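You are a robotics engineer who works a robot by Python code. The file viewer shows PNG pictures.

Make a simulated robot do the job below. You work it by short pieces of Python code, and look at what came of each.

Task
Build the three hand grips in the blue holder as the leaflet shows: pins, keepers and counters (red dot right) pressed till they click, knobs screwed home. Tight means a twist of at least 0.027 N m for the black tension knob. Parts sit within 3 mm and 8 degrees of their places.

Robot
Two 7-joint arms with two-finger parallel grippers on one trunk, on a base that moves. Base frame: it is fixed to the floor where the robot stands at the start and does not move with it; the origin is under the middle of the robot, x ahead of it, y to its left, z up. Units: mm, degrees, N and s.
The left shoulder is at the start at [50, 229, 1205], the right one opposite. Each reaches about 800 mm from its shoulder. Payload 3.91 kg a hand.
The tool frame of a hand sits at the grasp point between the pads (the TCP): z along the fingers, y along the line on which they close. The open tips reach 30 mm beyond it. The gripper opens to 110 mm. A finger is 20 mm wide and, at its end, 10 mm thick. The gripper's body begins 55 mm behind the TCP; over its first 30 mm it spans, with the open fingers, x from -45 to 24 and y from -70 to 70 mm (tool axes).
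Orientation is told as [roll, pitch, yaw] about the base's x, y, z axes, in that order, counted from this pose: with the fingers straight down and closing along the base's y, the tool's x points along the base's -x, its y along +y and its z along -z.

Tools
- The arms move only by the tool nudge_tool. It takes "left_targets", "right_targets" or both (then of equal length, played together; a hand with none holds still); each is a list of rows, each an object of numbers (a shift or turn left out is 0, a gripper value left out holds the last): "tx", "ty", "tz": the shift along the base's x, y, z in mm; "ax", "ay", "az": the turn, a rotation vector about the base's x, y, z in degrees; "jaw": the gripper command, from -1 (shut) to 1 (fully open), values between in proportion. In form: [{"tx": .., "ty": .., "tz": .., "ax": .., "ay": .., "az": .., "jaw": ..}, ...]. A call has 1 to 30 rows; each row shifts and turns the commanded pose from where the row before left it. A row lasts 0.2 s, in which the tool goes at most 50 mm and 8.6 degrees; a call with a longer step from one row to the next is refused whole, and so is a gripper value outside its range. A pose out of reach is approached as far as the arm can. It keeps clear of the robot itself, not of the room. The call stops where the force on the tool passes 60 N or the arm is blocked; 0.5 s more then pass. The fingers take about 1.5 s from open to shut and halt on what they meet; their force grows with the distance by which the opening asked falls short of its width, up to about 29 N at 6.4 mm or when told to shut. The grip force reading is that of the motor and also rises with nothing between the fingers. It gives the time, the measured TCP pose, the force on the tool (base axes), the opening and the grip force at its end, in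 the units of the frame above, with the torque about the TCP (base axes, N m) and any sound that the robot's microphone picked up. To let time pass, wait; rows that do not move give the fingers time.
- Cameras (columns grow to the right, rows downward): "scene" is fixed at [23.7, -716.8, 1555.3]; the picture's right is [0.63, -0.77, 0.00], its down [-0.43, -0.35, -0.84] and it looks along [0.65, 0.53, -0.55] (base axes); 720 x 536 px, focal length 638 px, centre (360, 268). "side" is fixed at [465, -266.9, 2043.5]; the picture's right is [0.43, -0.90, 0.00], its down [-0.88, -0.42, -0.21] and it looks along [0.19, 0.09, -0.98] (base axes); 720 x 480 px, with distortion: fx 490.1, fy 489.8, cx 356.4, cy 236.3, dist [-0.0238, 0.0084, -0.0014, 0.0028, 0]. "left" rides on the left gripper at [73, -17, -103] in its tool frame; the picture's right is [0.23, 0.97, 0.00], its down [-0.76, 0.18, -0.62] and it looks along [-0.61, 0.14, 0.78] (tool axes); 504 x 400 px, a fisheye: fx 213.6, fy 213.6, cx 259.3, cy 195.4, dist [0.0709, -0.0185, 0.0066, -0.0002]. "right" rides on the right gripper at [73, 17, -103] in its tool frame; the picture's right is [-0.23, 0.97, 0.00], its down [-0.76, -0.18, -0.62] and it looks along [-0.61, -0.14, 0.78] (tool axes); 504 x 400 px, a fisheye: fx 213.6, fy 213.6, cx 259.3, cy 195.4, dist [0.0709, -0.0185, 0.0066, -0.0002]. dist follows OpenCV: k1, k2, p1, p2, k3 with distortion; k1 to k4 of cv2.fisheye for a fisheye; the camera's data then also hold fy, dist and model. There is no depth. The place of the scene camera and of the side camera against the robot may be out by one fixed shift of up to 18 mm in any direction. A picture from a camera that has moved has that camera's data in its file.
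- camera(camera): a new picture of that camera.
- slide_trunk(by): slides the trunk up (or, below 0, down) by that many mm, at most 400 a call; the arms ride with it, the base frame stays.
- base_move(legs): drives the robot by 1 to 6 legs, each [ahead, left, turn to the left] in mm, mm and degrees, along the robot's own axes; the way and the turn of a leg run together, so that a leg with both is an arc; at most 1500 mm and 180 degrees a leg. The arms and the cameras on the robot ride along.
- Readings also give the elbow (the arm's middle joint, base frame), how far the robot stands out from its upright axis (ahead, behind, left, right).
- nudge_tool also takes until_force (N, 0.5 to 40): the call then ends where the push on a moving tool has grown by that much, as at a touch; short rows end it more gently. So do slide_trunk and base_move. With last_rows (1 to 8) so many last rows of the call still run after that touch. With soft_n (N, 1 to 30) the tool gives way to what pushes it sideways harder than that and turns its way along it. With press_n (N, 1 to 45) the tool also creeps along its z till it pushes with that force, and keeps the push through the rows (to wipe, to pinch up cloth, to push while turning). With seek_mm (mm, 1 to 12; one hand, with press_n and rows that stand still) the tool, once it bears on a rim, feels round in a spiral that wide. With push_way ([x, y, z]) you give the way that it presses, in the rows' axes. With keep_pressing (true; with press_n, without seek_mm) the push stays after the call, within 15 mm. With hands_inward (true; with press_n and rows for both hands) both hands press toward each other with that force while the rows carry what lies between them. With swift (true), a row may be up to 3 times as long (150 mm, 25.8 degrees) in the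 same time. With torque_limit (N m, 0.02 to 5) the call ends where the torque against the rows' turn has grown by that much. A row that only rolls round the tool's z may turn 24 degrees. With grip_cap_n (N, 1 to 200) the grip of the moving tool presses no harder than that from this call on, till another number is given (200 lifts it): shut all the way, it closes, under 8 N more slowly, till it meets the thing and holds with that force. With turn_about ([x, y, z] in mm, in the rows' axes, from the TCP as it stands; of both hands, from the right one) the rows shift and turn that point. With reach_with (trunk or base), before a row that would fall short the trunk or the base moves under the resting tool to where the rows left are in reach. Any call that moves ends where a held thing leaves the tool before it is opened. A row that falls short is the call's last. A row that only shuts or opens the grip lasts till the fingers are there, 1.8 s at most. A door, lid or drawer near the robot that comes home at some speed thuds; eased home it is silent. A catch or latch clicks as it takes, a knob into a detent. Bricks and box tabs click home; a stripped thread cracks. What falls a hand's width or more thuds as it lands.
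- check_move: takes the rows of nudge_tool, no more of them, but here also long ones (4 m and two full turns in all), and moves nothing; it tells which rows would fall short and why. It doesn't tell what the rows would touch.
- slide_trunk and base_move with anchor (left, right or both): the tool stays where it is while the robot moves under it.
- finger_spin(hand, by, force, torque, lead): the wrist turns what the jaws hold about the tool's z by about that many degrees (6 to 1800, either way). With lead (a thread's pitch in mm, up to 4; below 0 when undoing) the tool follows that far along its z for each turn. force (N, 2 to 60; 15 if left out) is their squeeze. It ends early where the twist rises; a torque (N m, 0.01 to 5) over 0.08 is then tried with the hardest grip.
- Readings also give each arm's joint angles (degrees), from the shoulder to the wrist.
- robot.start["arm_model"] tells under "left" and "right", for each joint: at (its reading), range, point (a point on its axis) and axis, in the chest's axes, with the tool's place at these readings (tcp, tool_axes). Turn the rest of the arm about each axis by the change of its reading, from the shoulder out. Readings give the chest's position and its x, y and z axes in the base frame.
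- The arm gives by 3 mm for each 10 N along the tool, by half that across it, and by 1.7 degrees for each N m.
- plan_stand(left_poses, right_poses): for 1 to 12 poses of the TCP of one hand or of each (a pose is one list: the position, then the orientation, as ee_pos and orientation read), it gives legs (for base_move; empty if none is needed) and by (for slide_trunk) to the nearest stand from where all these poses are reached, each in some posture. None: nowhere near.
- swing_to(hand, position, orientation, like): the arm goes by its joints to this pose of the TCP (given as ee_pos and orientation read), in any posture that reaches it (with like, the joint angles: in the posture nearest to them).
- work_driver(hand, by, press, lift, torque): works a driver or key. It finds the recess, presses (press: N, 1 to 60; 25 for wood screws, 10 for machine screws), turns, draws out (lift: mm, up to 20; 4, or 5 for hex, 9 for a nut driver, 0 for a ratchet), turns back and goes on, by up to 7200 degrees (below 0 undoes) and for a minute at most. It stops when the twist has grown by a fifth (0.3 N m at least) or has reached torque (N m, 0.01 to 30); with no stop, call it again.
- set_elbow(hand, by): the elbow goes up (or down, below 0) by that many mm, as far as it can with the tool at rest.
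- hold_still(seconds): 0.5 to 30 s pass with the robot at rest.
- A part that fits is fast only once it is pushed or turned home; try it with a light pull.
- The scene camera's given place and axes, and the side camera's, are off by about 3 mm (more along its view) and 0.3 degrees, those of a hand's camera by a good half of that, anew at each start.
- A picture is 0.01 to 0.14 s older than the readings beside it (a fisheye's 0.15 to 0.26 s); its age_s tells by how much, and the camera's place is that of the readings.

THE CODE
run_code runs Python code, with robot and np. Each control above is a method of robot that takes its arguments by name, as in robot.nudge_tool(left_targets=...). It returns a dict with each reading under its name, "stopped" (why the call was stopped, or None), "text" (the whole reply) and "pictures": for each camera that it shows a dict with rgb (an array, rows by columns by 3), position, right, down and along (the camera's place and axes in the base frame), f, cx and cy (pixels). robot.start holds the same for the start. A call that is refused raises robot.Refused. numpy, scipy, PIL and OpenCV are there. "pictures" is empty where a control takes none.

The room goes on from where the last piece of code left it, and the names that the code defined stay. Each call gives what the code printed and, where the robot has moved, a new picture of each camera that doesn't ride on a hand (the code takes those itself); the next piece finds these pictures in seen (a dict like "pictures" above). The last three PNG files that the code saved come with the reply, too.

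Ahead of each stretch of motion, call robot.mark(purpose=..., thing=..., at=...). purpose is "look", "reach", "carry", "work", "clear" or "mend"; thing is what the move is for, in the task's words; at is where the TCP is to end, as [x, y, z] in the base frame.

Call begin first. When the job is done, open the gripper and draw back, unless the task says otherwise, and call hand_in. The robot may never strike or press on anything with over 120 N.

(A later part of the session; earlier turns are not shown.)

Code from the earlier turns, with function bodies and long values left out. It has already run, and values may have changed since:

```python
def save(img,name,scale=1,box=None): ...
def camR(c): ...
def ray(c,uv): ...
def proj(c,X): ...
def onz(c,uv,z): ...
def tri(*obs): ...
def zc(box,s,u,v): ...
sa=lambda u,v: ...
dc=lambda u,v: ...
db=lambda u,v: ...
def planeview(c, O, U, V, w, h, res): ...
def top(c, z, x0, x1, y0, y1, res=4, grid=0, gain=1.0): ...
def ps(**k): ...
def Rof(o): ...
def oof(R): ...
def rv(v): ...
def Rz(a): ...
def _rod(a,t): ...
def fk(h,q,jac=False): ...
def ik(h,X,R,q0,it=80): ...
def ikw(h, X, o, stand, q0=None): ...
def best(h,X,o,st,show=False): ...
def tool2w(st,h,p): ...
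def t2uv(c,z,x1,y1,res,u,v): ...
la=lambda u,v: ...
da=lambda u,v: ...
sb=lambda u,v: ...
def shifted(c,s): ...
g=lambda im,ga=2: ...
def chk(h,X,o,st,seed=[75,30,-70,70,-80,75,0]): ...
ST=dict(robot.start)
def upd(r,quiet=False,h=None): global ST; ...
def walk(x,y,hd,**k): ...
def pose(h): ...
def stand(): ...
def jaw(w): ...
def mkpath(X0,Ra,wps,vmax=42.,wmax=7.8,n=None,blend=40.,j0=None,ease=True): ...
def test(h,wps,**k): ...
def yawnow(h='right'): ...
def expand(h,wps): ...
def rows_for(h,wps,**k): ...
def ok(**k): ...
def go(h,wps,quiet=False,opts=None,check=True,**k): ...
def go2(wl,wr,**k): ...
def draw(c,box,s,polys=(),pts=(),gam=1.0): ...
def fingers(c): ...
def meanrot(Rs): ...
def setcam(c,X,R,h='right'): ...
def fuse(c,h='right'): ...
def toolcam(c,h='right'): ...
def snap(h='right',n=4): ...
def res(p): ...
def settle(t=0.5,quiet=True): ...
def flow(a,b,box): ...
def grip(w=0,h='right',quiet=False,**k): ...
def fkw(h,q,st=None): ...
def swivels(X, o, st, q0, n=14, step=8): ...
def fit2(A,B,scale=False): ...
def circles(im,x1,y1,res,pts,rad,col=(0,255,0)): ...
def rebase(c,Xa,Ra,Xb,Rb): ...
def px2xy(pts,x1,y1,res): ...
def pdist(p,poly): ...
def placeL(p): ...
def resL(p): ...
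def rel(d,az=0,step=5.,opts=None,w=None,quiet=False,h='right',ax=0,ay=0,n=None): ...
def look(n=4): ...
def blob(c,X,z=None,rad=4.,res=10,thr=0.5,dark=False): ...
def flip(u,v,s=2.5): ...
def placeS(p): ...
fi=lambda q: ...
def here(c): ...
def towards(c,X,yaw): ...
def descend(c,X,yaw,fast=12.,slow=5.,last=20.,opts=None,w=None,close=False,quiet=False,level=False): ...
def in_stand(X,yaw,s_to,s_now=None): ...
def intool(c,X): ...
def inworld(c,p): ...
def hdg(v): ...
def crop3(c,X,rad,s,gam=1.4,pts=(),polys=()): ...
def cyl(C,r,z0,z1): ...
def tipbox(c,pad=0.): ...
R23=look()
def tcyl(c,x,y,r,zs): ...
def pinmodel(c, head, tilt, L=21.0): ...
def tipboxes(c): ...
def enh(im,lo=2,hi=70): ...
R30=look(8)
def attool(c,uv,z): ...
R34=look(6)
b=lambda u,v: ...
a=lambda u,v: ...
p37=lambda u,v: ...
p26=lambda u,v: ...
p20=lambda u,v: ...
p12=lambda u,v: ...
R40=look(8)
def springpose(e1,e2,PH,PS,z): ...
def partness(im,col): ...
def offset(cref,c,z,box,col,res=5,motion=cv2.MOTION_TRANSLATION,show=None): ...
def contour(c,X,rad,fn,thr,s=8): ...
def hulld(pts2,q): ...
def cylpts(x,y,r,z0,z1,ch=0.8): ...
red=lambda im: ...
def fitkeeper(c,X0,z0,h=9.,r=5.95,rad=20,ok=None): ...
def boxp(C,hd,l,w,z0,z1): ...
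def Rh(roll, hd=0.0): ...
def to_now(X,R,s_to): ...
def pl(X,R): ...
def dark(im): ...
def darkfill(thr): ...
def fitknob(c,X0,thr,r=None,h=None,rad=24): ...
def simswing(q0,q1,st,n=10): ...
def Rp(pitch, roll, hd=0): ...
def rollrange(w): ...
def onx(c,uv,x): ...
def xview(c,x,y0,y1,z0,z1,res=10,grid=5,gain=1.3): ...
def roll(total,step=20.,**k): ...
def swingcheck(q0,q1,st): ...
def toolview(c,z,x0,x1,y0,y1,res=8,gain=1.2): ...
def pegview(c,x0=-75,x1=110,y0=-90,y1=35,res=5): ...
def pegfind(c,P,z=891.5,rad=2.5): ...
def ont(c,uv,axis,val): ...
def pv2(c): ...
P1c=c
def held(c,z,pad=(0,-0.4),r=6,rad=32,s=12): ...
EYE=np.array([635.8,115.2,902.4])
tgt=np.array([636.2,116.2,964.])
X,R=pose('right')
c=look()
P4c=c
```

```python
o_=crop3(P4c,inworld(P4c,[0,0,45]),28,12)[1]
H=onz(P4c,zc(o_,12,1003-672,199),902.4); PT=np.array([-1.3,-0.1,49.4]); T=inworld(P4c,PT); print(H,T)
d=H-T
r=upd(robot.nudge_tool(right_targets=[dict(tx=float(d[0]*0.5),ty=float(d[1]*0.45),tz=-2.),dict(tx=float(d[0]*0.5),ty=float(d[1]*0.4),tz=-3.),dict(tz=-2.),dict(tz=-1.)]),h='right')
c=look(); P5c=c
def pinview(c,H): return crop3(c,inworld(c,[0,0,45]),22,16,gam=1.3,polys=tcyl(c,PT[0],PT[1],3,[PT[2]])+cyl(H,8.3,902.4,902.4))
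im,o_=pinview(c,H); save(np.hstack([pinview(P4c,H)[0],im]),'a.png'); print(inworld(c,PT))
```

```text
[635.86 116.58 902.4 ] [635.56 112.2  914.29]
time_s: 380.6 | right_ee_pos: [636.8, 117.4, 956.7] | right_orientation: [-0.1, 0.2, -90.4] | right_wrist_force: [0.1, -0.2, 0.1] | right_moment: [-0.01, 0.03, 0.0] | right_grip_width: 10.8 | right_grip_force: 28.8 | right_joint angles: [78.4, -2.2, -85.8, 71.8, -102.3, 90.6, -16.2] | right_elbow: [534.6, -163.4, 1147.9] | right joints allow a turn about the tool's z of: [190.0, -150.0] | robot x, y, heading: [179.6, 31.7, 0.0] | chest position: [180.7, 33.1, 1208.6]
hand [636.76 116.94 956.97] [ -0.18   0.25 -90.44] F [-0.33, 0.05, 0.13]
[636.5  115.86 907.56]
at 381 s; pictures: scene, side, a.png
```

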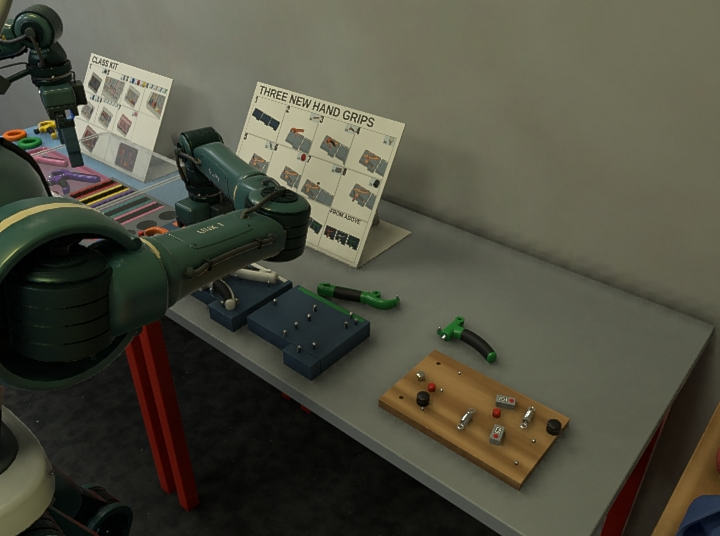

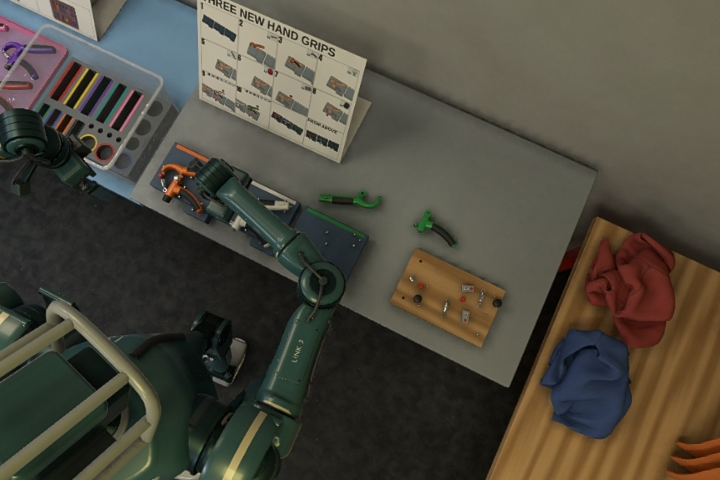

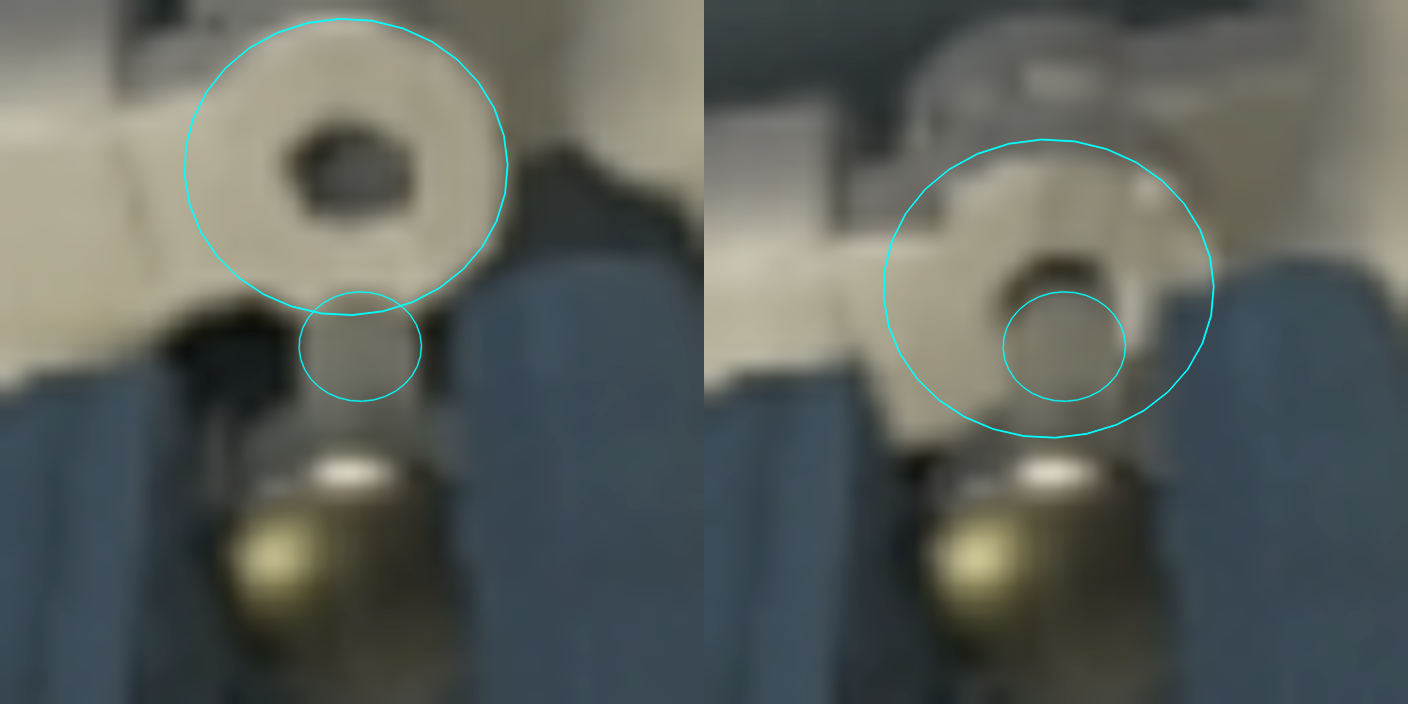

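```python
robot.mark(purpose='work',thing='pin',at=[636.5,116.5,939.5])
ST.pop('heard',None)
rows=[dict(tx=-0.2,ty=-0.3,tz=-1.5)]+[dict(tz=-1.5) for i in range(4)]+[dict(tz=-2.5) for i in range(6)]
r=upd(robot.nudge_tool(right_targets=rows,until_force=2.5),h='right')
c=look(); P6c=c
im,o_=pinview(c,[636.25,115.45]); save(np.hstack([pinview(P5c,[636.25,115.45])[0],im]),'a.png'); print(inworld(c,PT))
```

```text
time_s: 382.7 | right_ee_pos: [635.9, 118.1, 951.5] | right_orientation: [-0.1, 0.3, -90.4] | right_wrist_force: [0.5, -0.6, -0.1] | right_moment: [0.0, 0.01, -0.01] | right_grip_width: 10.8 | right_grip_force: 28.8 | right_joint angles: [78.0, -2.4, -86.2, 71.5, -102.6, 90.0, -16.2] | right_elbow: [532.3, -165.1, 1142.6] | right joints allow a turn about the tool's z of: [190.0, -150.0] | robot x, y, heading: [179.6, 31.7, 0.0] | chest position: [180.6, 33.1, 1208.6] | stopped in row 5 (right hand): the force on the tool changed by as much as was asked; the commanded pose now lies on the row's line, as far along as the tool got
hand [635.96 118.   951.16] [ -0.12   0.25 -90.43] F [0.06, -0.3, 0.36]
[635.75 116.92 901.75]
at 383 s; pictures: scene, side, a.png
```

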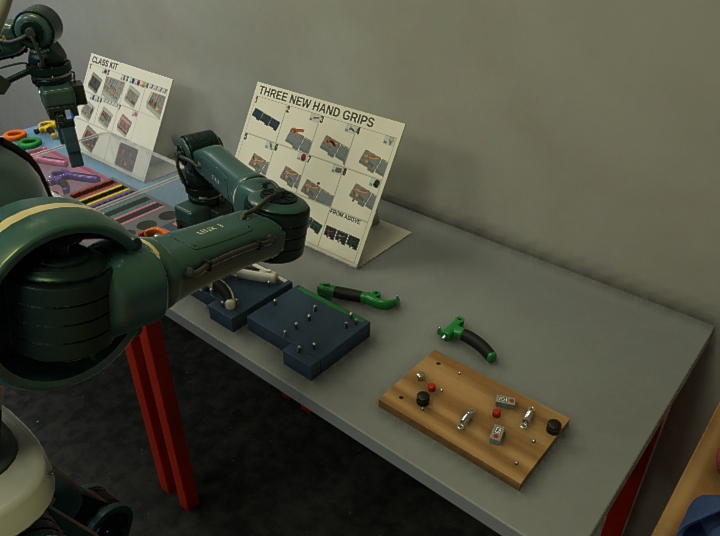

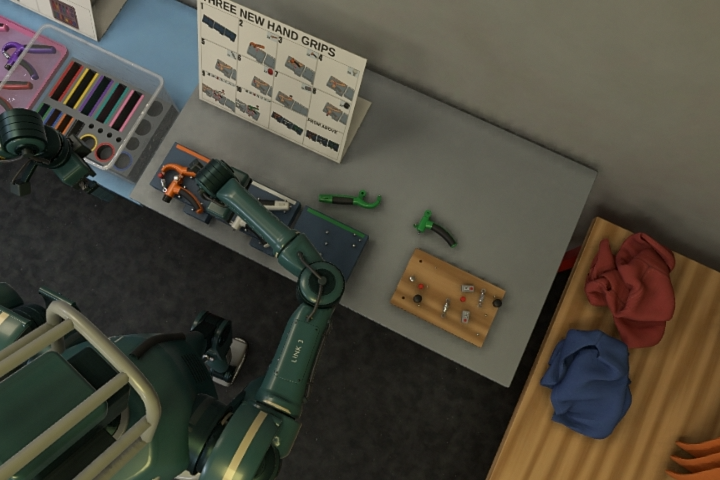

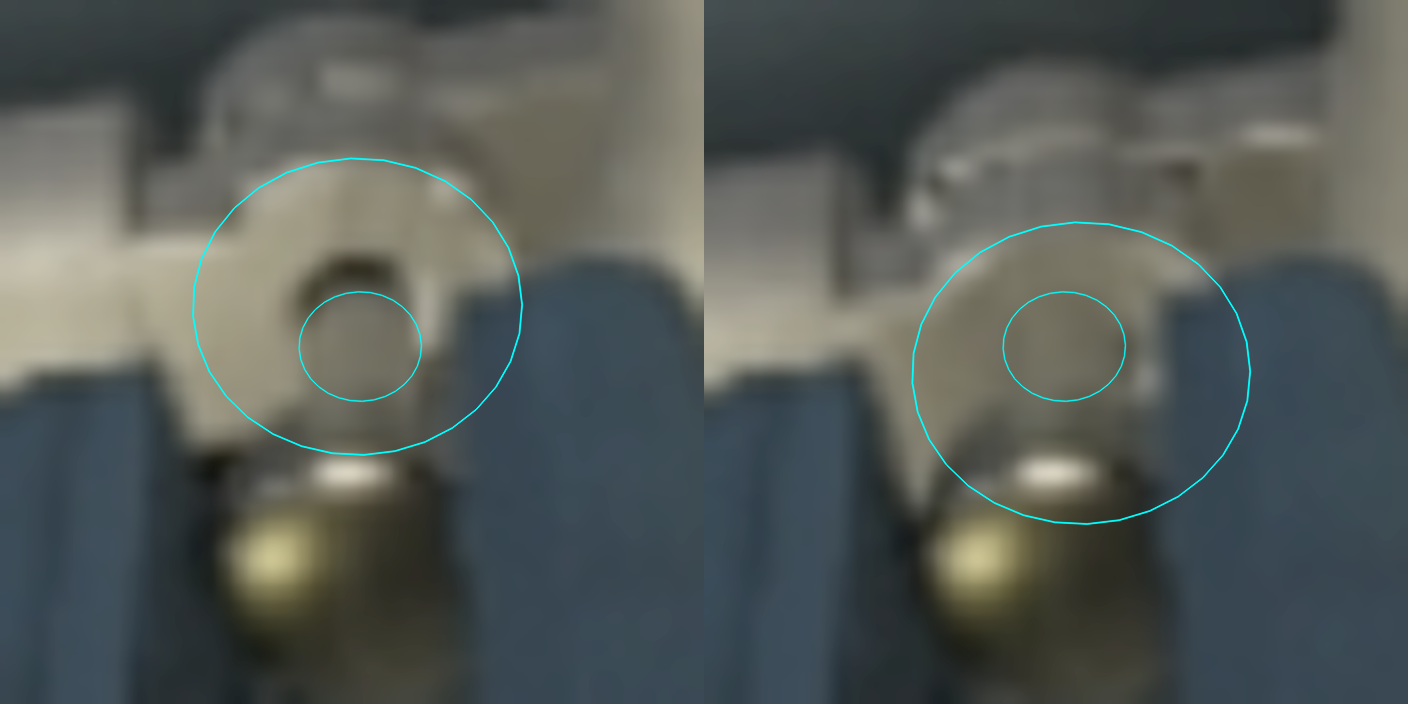

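```python
rows=[dict(tx=0.1,ty=-1.5,tz=0.4),dict(tz=0.)]+[dict(tz=-1.2) for i in range(3)]+[dict(tz=-2.5) for i in range(5)]
r=upd(robot.nudge_tool(right_targets=rows,until_force=2.5),h='right')
c=look(); P7c=c
im,o_=pinview(c,[636.25,115.45]); save(np.hstack([pinview(P6c,[636.25,115.45])[0],im]),'a.png'); print(inworld(c,PT))
```

```text
time_s: 385.2 | right_ee_pos: [637.4, 116.0, 945.9] | right_orientation: [-0.1, 0.3, -90.4] | right_wrist_force: [0.2, 0.4, -0.4] | right_moment: [-0.05, -0.03, -0.01] | right_grip_width: 11.3 | right_grip_force: 29.2 | right_joint angles: [77.5, -2.0, -86.6, 71.5, -102.9, 89.5, -16.5] | right_elbow: [531.0, -165.5, 1143.3] | right joints allow a turn about the tool's z of: [210.0, -150.0] | robot x, y, heading: [179.6, 31.7, 0.0] | chest position: [180.6, 33.1, 1208.6] | stopped in row 8 (right hand): the force on the tool changed by as much as was asked; the commanded pose now lies on the row's line, as far along as the tool got
hand [637.1  116.03 945.99] [ -0.21   0.3  -90.4 ] F [-0.4, 0.04, -0.65]
[636.81 114.99 896.59]
at 386 s; pictures: scene, side, a.png
```

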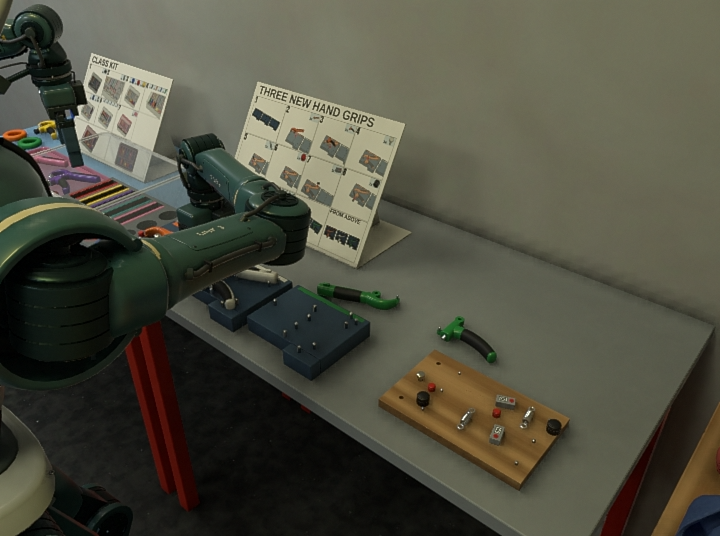

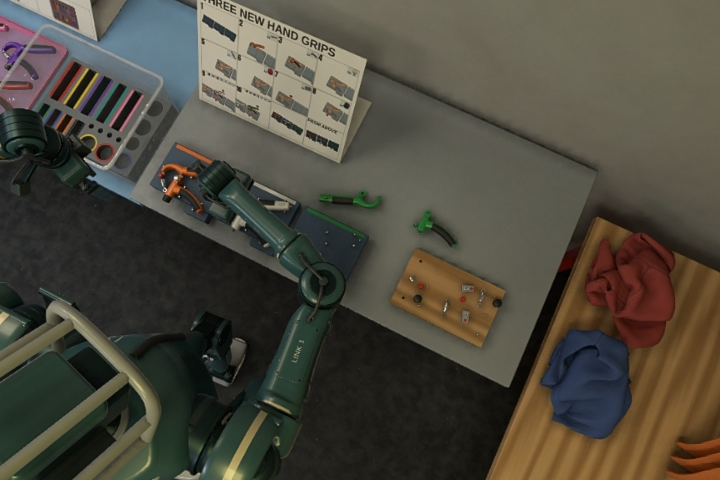

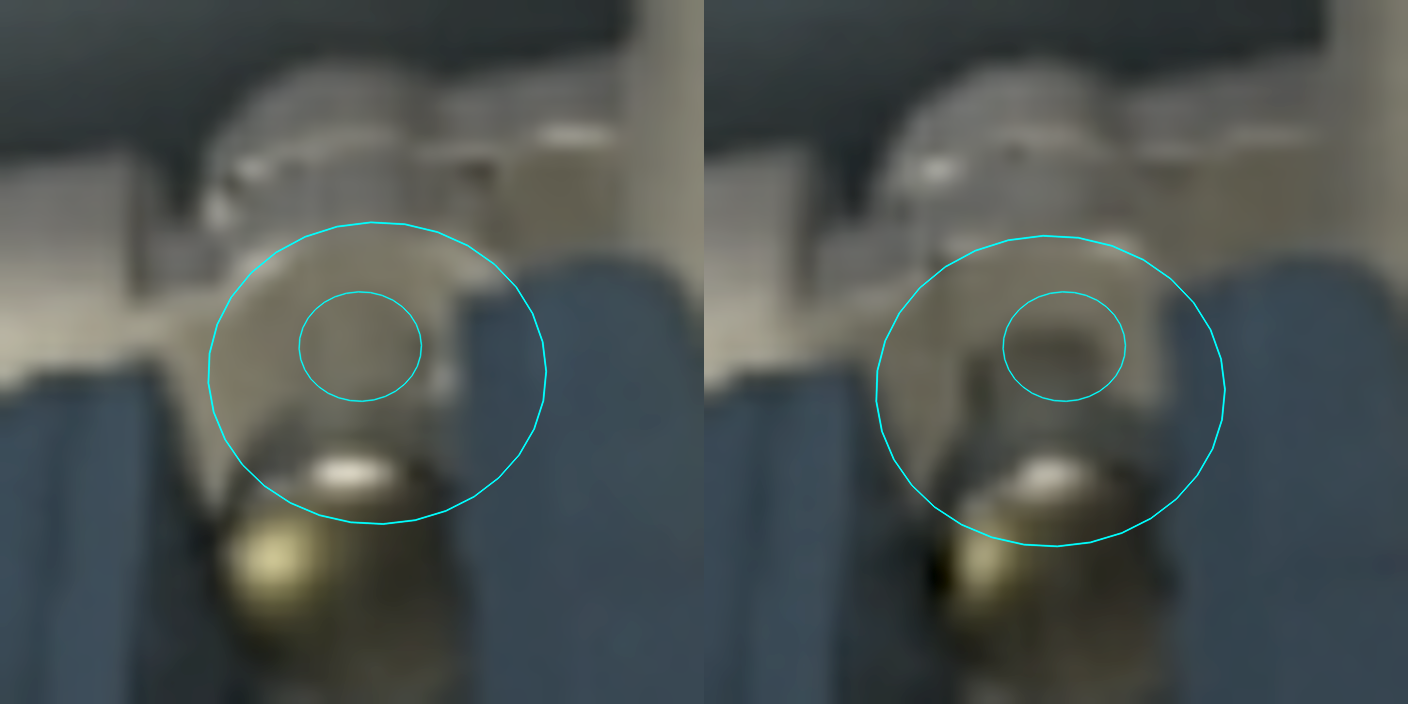

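```python
rows=[dict(tx=-0.9,ty=0.2,tz=0.),dict(tz=0.)]+[dict(tz=-1.5) for i in range(8)]
r=upd(robot.nudge_tool(right_targets=rows,until_force=4),h='right')
c=look(); P8c=c
im,o_=pinview(c,[636.25,115.45]); save(np.hstack([pinview(P7c,[636.25,115.45])[0],im]),'a.png'); print(inworld(c,PT))
```

```text
time_s: 387.4 | right_ee_pos: [636.3, 116.7, 943.8] | right_orientation: [-0.1, 0.2, -90.4] | right_wrist_force: [-0.4, -1.4, -0.2] | right_moment: [-0.05, 0.02, -0.01] | right_grip_width: 11.2 | right_grip_force: 28.9 | right_joint angles: [77.4, -2.1, -86.7, 71.5, -102.9, 89.4, -16.3] | right_elbow: [531.4, -165.7, 1141.1] | right joints allow a turn about the tool's z of: [210.0, -150.0] | robot x, y, heading: [179.6, 31.7, 0.0] | chest position: [180.6, 33.0, 1208.6] | stopped in row 6 (right hand): the force on the tool changed by as much as was asked; the commanded pose now lies on the row's line, as far along as the tool got
hand [636.87 116.64 944.37] [ -0.32   0.13 -90.47] F [-0.65, -1.72, 0.1]
[636.49 115.45 894.97]
at 388 s; pictures: scene, side, a.png
```

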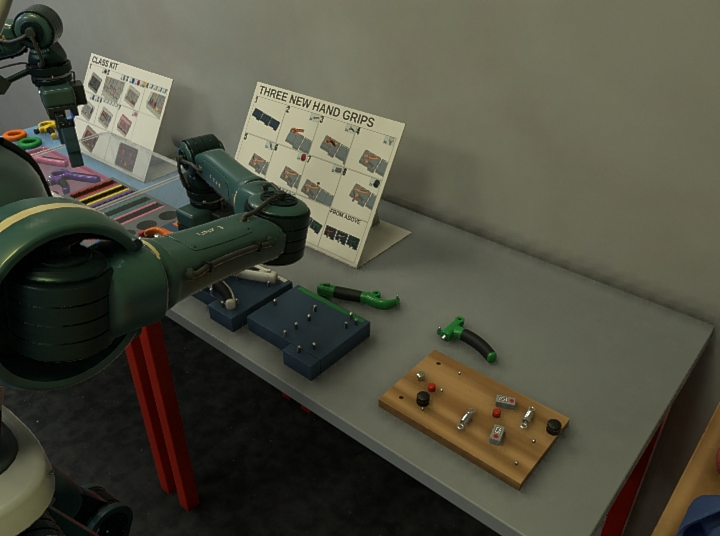

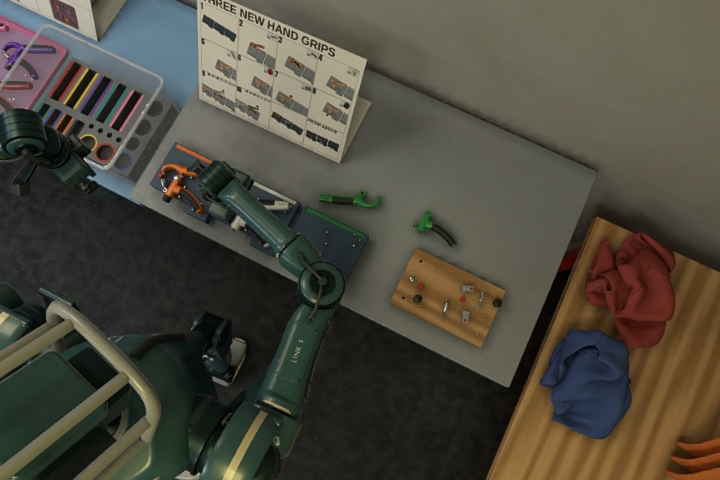

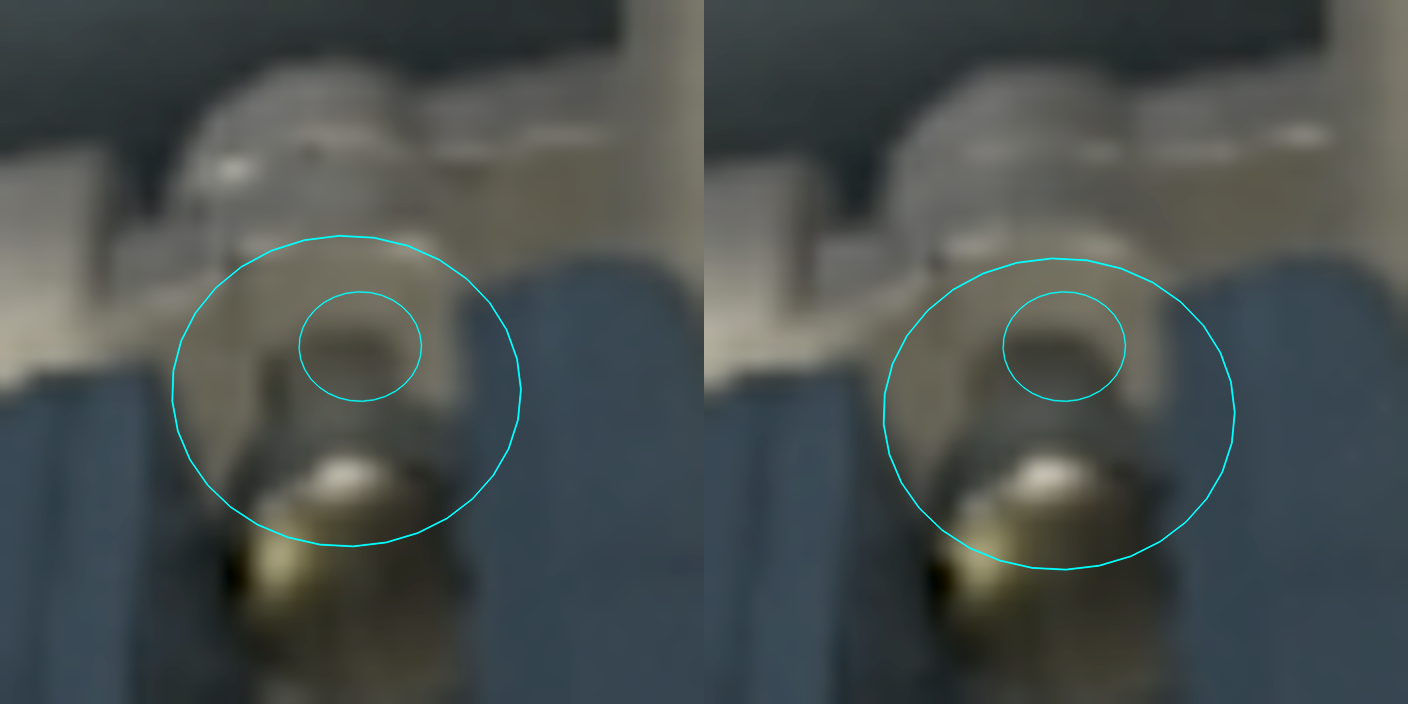

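```python
r=upd(robot.nudge_tool(right_targets=[{'tz':0.}]*3,press_n=18,seek_mm=2.5),h='right')
c=look(); P9c=c
save(np.hstack([crop3(cc,inworld(cc,[0,0,35]),28,12,gam=1.4)[0] for cc in (R34,c)]),'a.png'); print(inworld(c,PT))
```

```text
time_s: 392.1 | right_ee_pos: [634.5, 116.7, 933.5] | right_orientation: [0.9, 0.6, -90.4] | right_wrist_force: [-1.7, -1.8, 2.7] | right_mean force: [-1.78, -0.62, 7.79] | right_moment: [-0.08, 0.05, 0.02] | right_grip_width: 11.3 | right_grip_force: 29.5 | right_joint angles: [76.5, -1.8, -87.7, 72.1, -104.4, 87.5, -15.9] | right_elbow: [529.5, -167.6, 1136.6] | right joints allow a turn about the tool's z of: [210.0, -150.0] | the right tool went since the first touch: [-0.8, -0.1, -5.6] | robot x, y, heading: [179.6, 31.7, 0.0] | chest position: [179.0, 31.5, 1207.9] | heard: snap | stopped in row 3 (right hand): it sank and bears again, or is held from two sides; the commanded pose is now the measured one
hand [634.96 116.02 933.56] [  0.86   0.59 -90.33] F [-2.32, -1.87, 2.58]
[635.59 115.23 884.15]
at 393 s; pictures: scene, side, a.png
```

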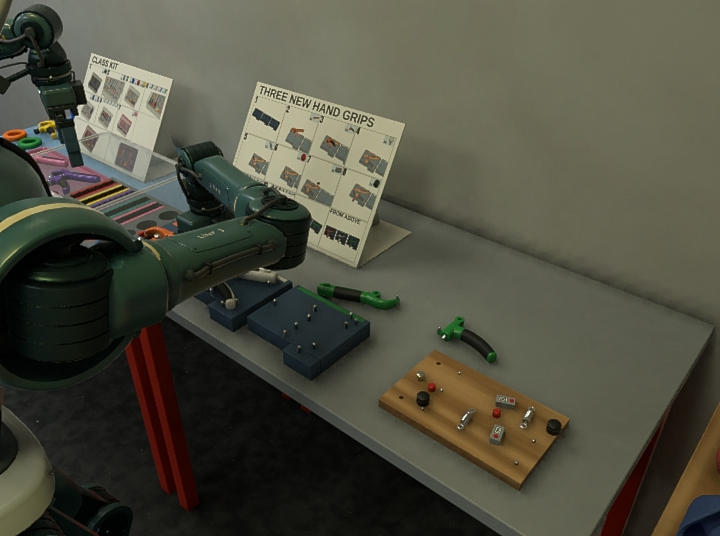

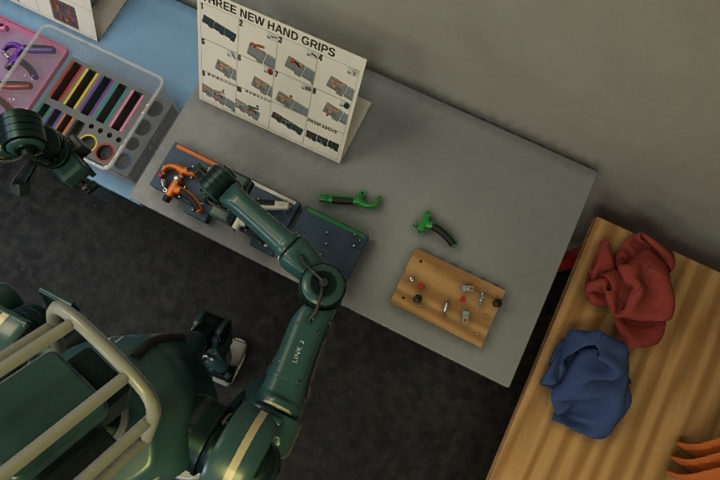

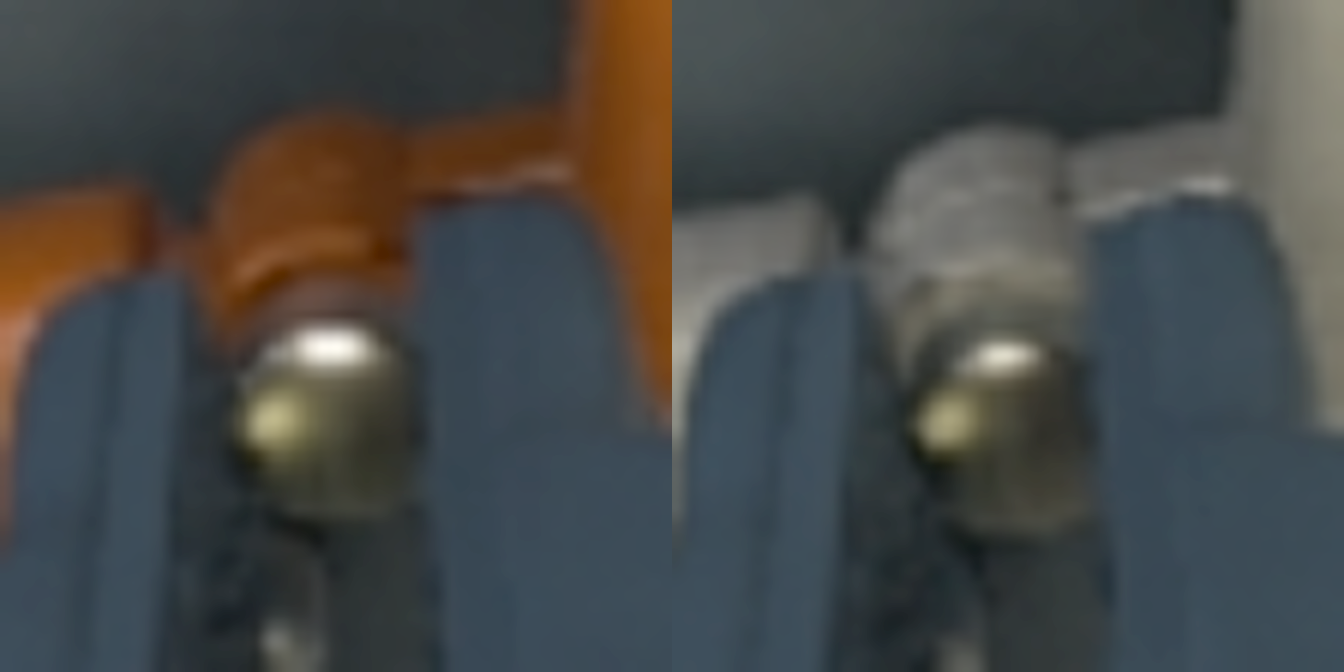

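```python
X,R=pose('right')
robot.mark(purpose='clear',thing='pin',at=[float(X[0]),float(X[1]),965.])
r=upd(robot.nudge_tool(right_targets=[{'jaw':jaw(17),'tz':0.5},{'tz':4.},{'tz':12.},{'tz':12.}]),h='right',quiet=True)
W14=look()
robot.mark(purpose='reach',thing='spring',at=[637.,-425.,897.])
X,R=pose('right')
r=go('right',[([636,70,982],[0,0,-98],20),([637,-385,975],[0,0,-175],20),([638,-425,935],[0,0,-180],20)])
c=look(); SP1=c
save(top(c,869,600,675,-460,-390,10,5,1.2),'a.png')
save(np.hstack([top(W14,zz,585,650,105,175,9,5,1.2) for zz in (889,900)]),'b.png')
```

```text
hand [636.17 117.39 960.87] [  0.96   0.78 -90.23] F [0.69, 0.27, -0.54]
time_s: 398.1 | right_ee_pos: [635.8, -429.7, 936.1] | right_orientation: [-0.2, 0.0, -180.0] | right_wrist_force: [0.8, -0.3, 1.0] | right_moment: [-0.03, -0.01, -0.05] | right_grip_width: 20.5 | right_grip_force: 0.1 | right_joint angles: [67.4, 70.8, -75.4, 85.4, -96.6, 82.4, 14.1] | right_elbow: [341.9, -484.1, 1166.7] | right joints allow a turn about the tool's z of: [150.0, -180.0] | robot x, y, heading: [179.6, 31.7, 0.0] | chest position: [179.8, 31.5, 1206.4]
hand [ 635.49 -429.47  935.79] [  -0.06    0.11 -179.95] F [0.05, -0.07, 0.11]
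at 399 s; pictures: scene, side, a.png, b.png
```

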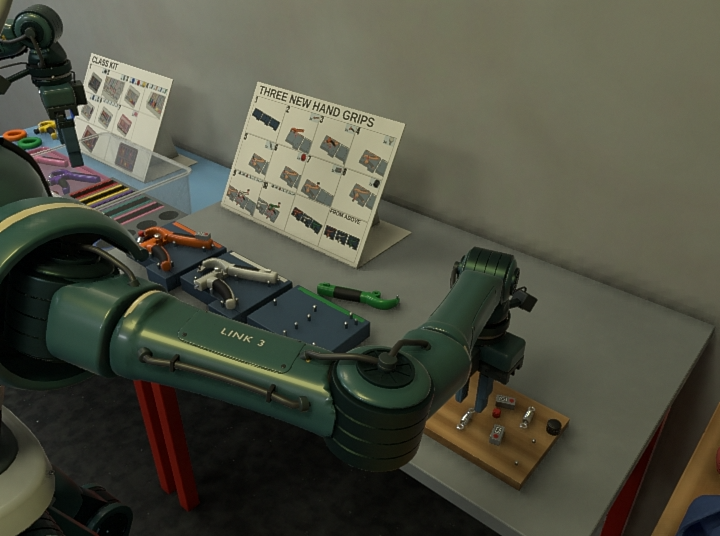

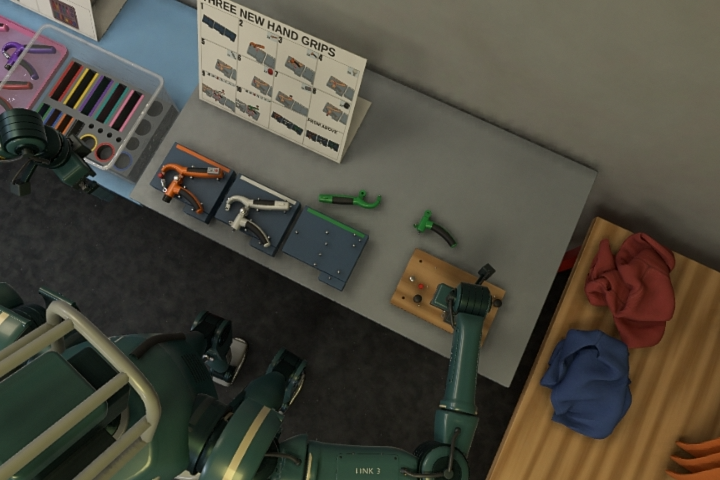

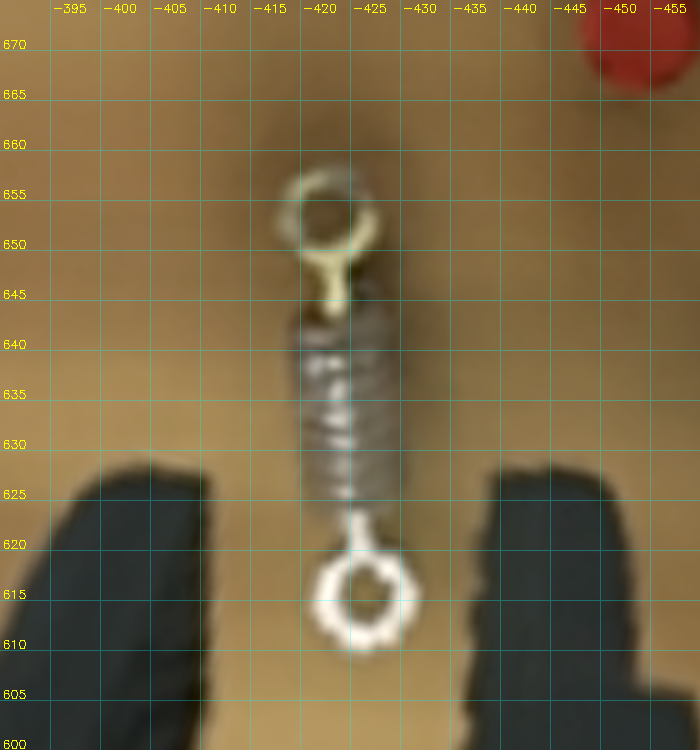

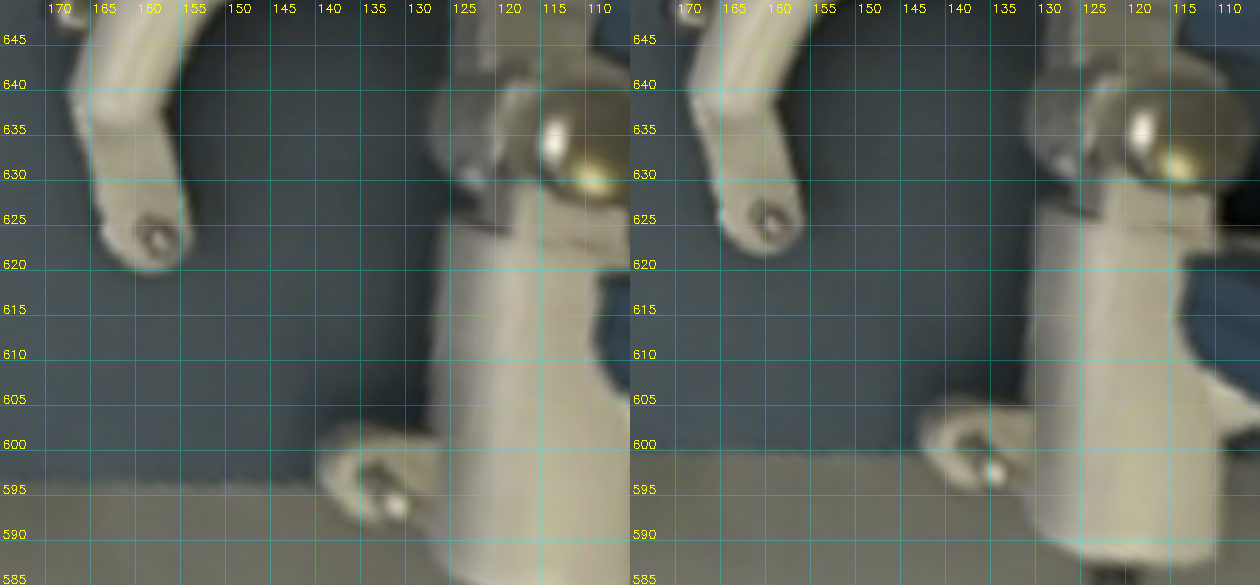

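```python
r=descend(SP1,[636.9,-426.4,897.6],-174.1,fast=8,slow=4,last=12,w=20,opts=dict(until_force=3))
c=look(); SP2=c
save(np.hstack([toolview(R40,R40['X'][2]-869,-32,28,-25,25,10),toolview(c,c['X'][2]-869,-32,28,-25,25,10)]),'a.png')
```

```text
time_s: 400.6 | right_ee_pos: [639.4, -423.6, 896.8] | right_orientation: [0.0, 0.2, -174.2] | right_wrist_force: [-0.7, 1.1, 0.8] | right_moment: [0.01, 0.01, -0.03] | right_grip_width: 20.5 | right_grip_force: 0.1 | right_joint angles: [63.9, 68.4, -76.9, 83.3, -98.1, 77.7, 8.8] | right_elbow: [348.8, -478.2, 1152.8] | right joints allow a turn about the tool's z of: [160.0, -180.0] | robot x, y, heading: [179.6, 31.7, 0.0] | chest position: [179.8, 31.5, 1206.4]
hand [ 638.58 -423.82  896.79] [  -0.      0.17 -174.19] F [0.19, -0.13, 0.07]
at 401 s; pictures: scene, side, a.png
```

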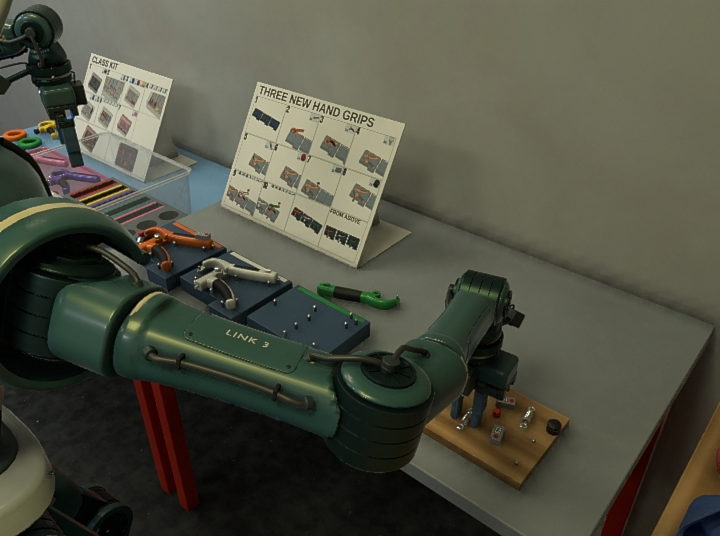

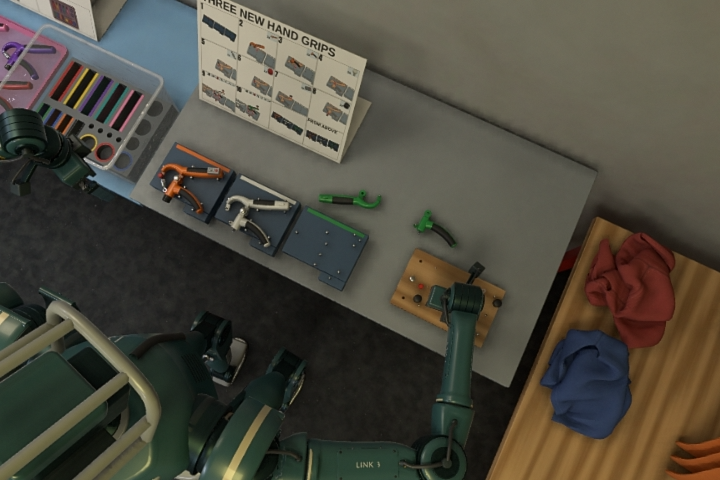

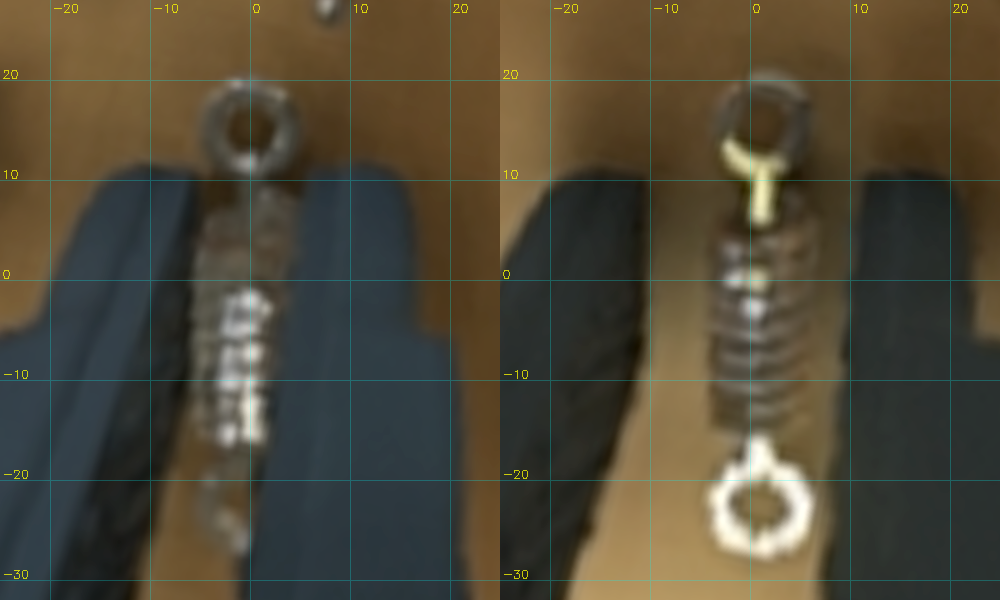

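```python
r=upd(robot.nudge_tool(right_targets=[{'tx':0.1,'ty':-1.3,'tz':0.3},{'jaw':-1.}]),h='right')
c=snap(); SP3=c; print(c['X'])
save(np.hstack([toolview(R40,R40['X'][2]-869,-32,28,-25,25,10),toolview(c,c['X'][2]-869,-32,28,-25,25,10)]),'a.png')
```

```text
time_s: 401.8 | right_ee_pos: [640.5, -424.0, 897.9] | right_orientation: [0.0, 0.2, -174.2] | right_wrist_force: [-0.1, 0.1, -0.4] | right_moment: [0.01, 0.04, 0.0] | right_grip_width: 10.2 | right_grip_force: 29.0 | right_joint angles: [63.9, 68.4, -76.8, 82.9, -98.1, 77.7, 8.5] | right_elbow: [349.4, -477.7, 1149.6] | right joints allow a turn about the tool's z of: [160.0, -180.0] | robot x, y, heading: [179.6, 31.7, 0.0] | chest position: [179.8, 31.5, 1206.4]
[ 639.54 -424.42  898.06]
at 402 s; pictures: scene, side, a.png
```

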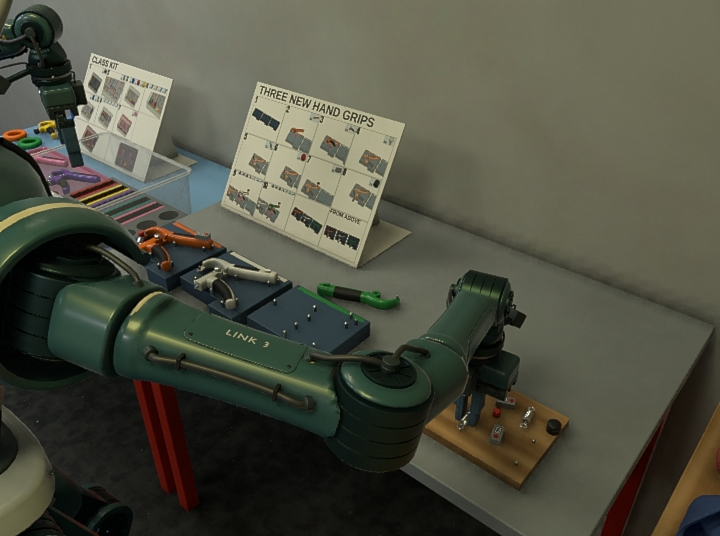

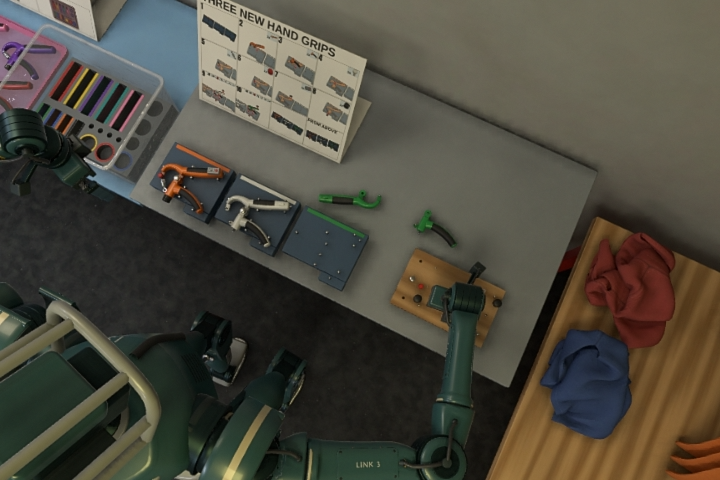

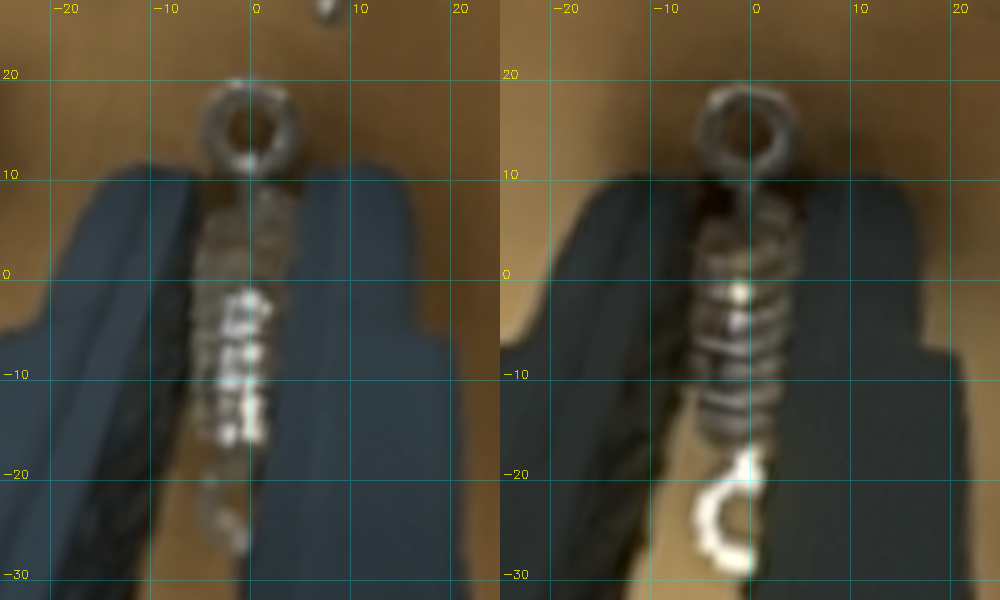

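```python
e1=np.array([15.1,-0.2,28.6]); e2=np.array([-23.0,-0.6,28.6])
PH=np.array([624.7,158.9]); PS=np.array([597.2,134.1])
tgt,yw=springpose(e1,e2,PH,PS,911); print(tgt,yw)
X,R=pose('right')
robot.mark(purpose='carry',thing='spring',at=[float(tgt[0]),float(tgt[1]),918.5])
r=go('right',[(X+[0,0,50],[0,0,-174]),([630,-340,978],[0,0,-168]),([614,110,978],[0,0,yw]),(tgt+[0,0,18],[0,0,yw]),(tgt,[0,0,yw])])
c=look(); SP4=c
def sprview(c,PH,PS,rad=36,s=10):
    return crop3(c,inworld(c,[0,0,34]),rad,s,gam=1.3,polys=cyl(PH,1.8,889,900)+cyl(PS,1.8,889,900)+tcyl(c,e1[0],e1[1],3,[e1[2]])+tcyl(c,e2[0],e2[1],3,[e2[2]]))
im,o_=sprview(c,PH,PS); save(im,'a.png')
print(offset(W14,c,893,(635,680,125,168),'white',show='b.png'))
```

```text
[614.13 148.88 939.6 ] -137.35377633961716
time_s: 405.6 | right_ee_pos: [613.5, 146.5, 939.3] | right_orientation: [0.0, -0.3, -137.3] | right_wrist_force: [-0.1, 0.8, -0.2] | right_moment: [0.03, -0.02, -0.01] | right_grip_width: 10.2 | right_grip_force: 28.7 | right_joint angles: [76.0, -6.9, -86.4, 70.5, -104.7, 90.5, 34.2] | right_elbow: [526.1, -136.2, 1131.8] | right joints allow a turn about the tool's z of: [140.0, -200.0] | robot x, y, heading: [179.6, 31.6, 0.0] | chest position: [180.6, 32.4, 1205.3]
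hand [612.82 146.82 939.88] [  -0.03   -0.28 -137.27] F [0.05, -0.08, -0.17]
(array([-0.24, -0.18], dtype=float32), 0.967)
at 406 s; pictures: scene, side, a.png, b.png
```

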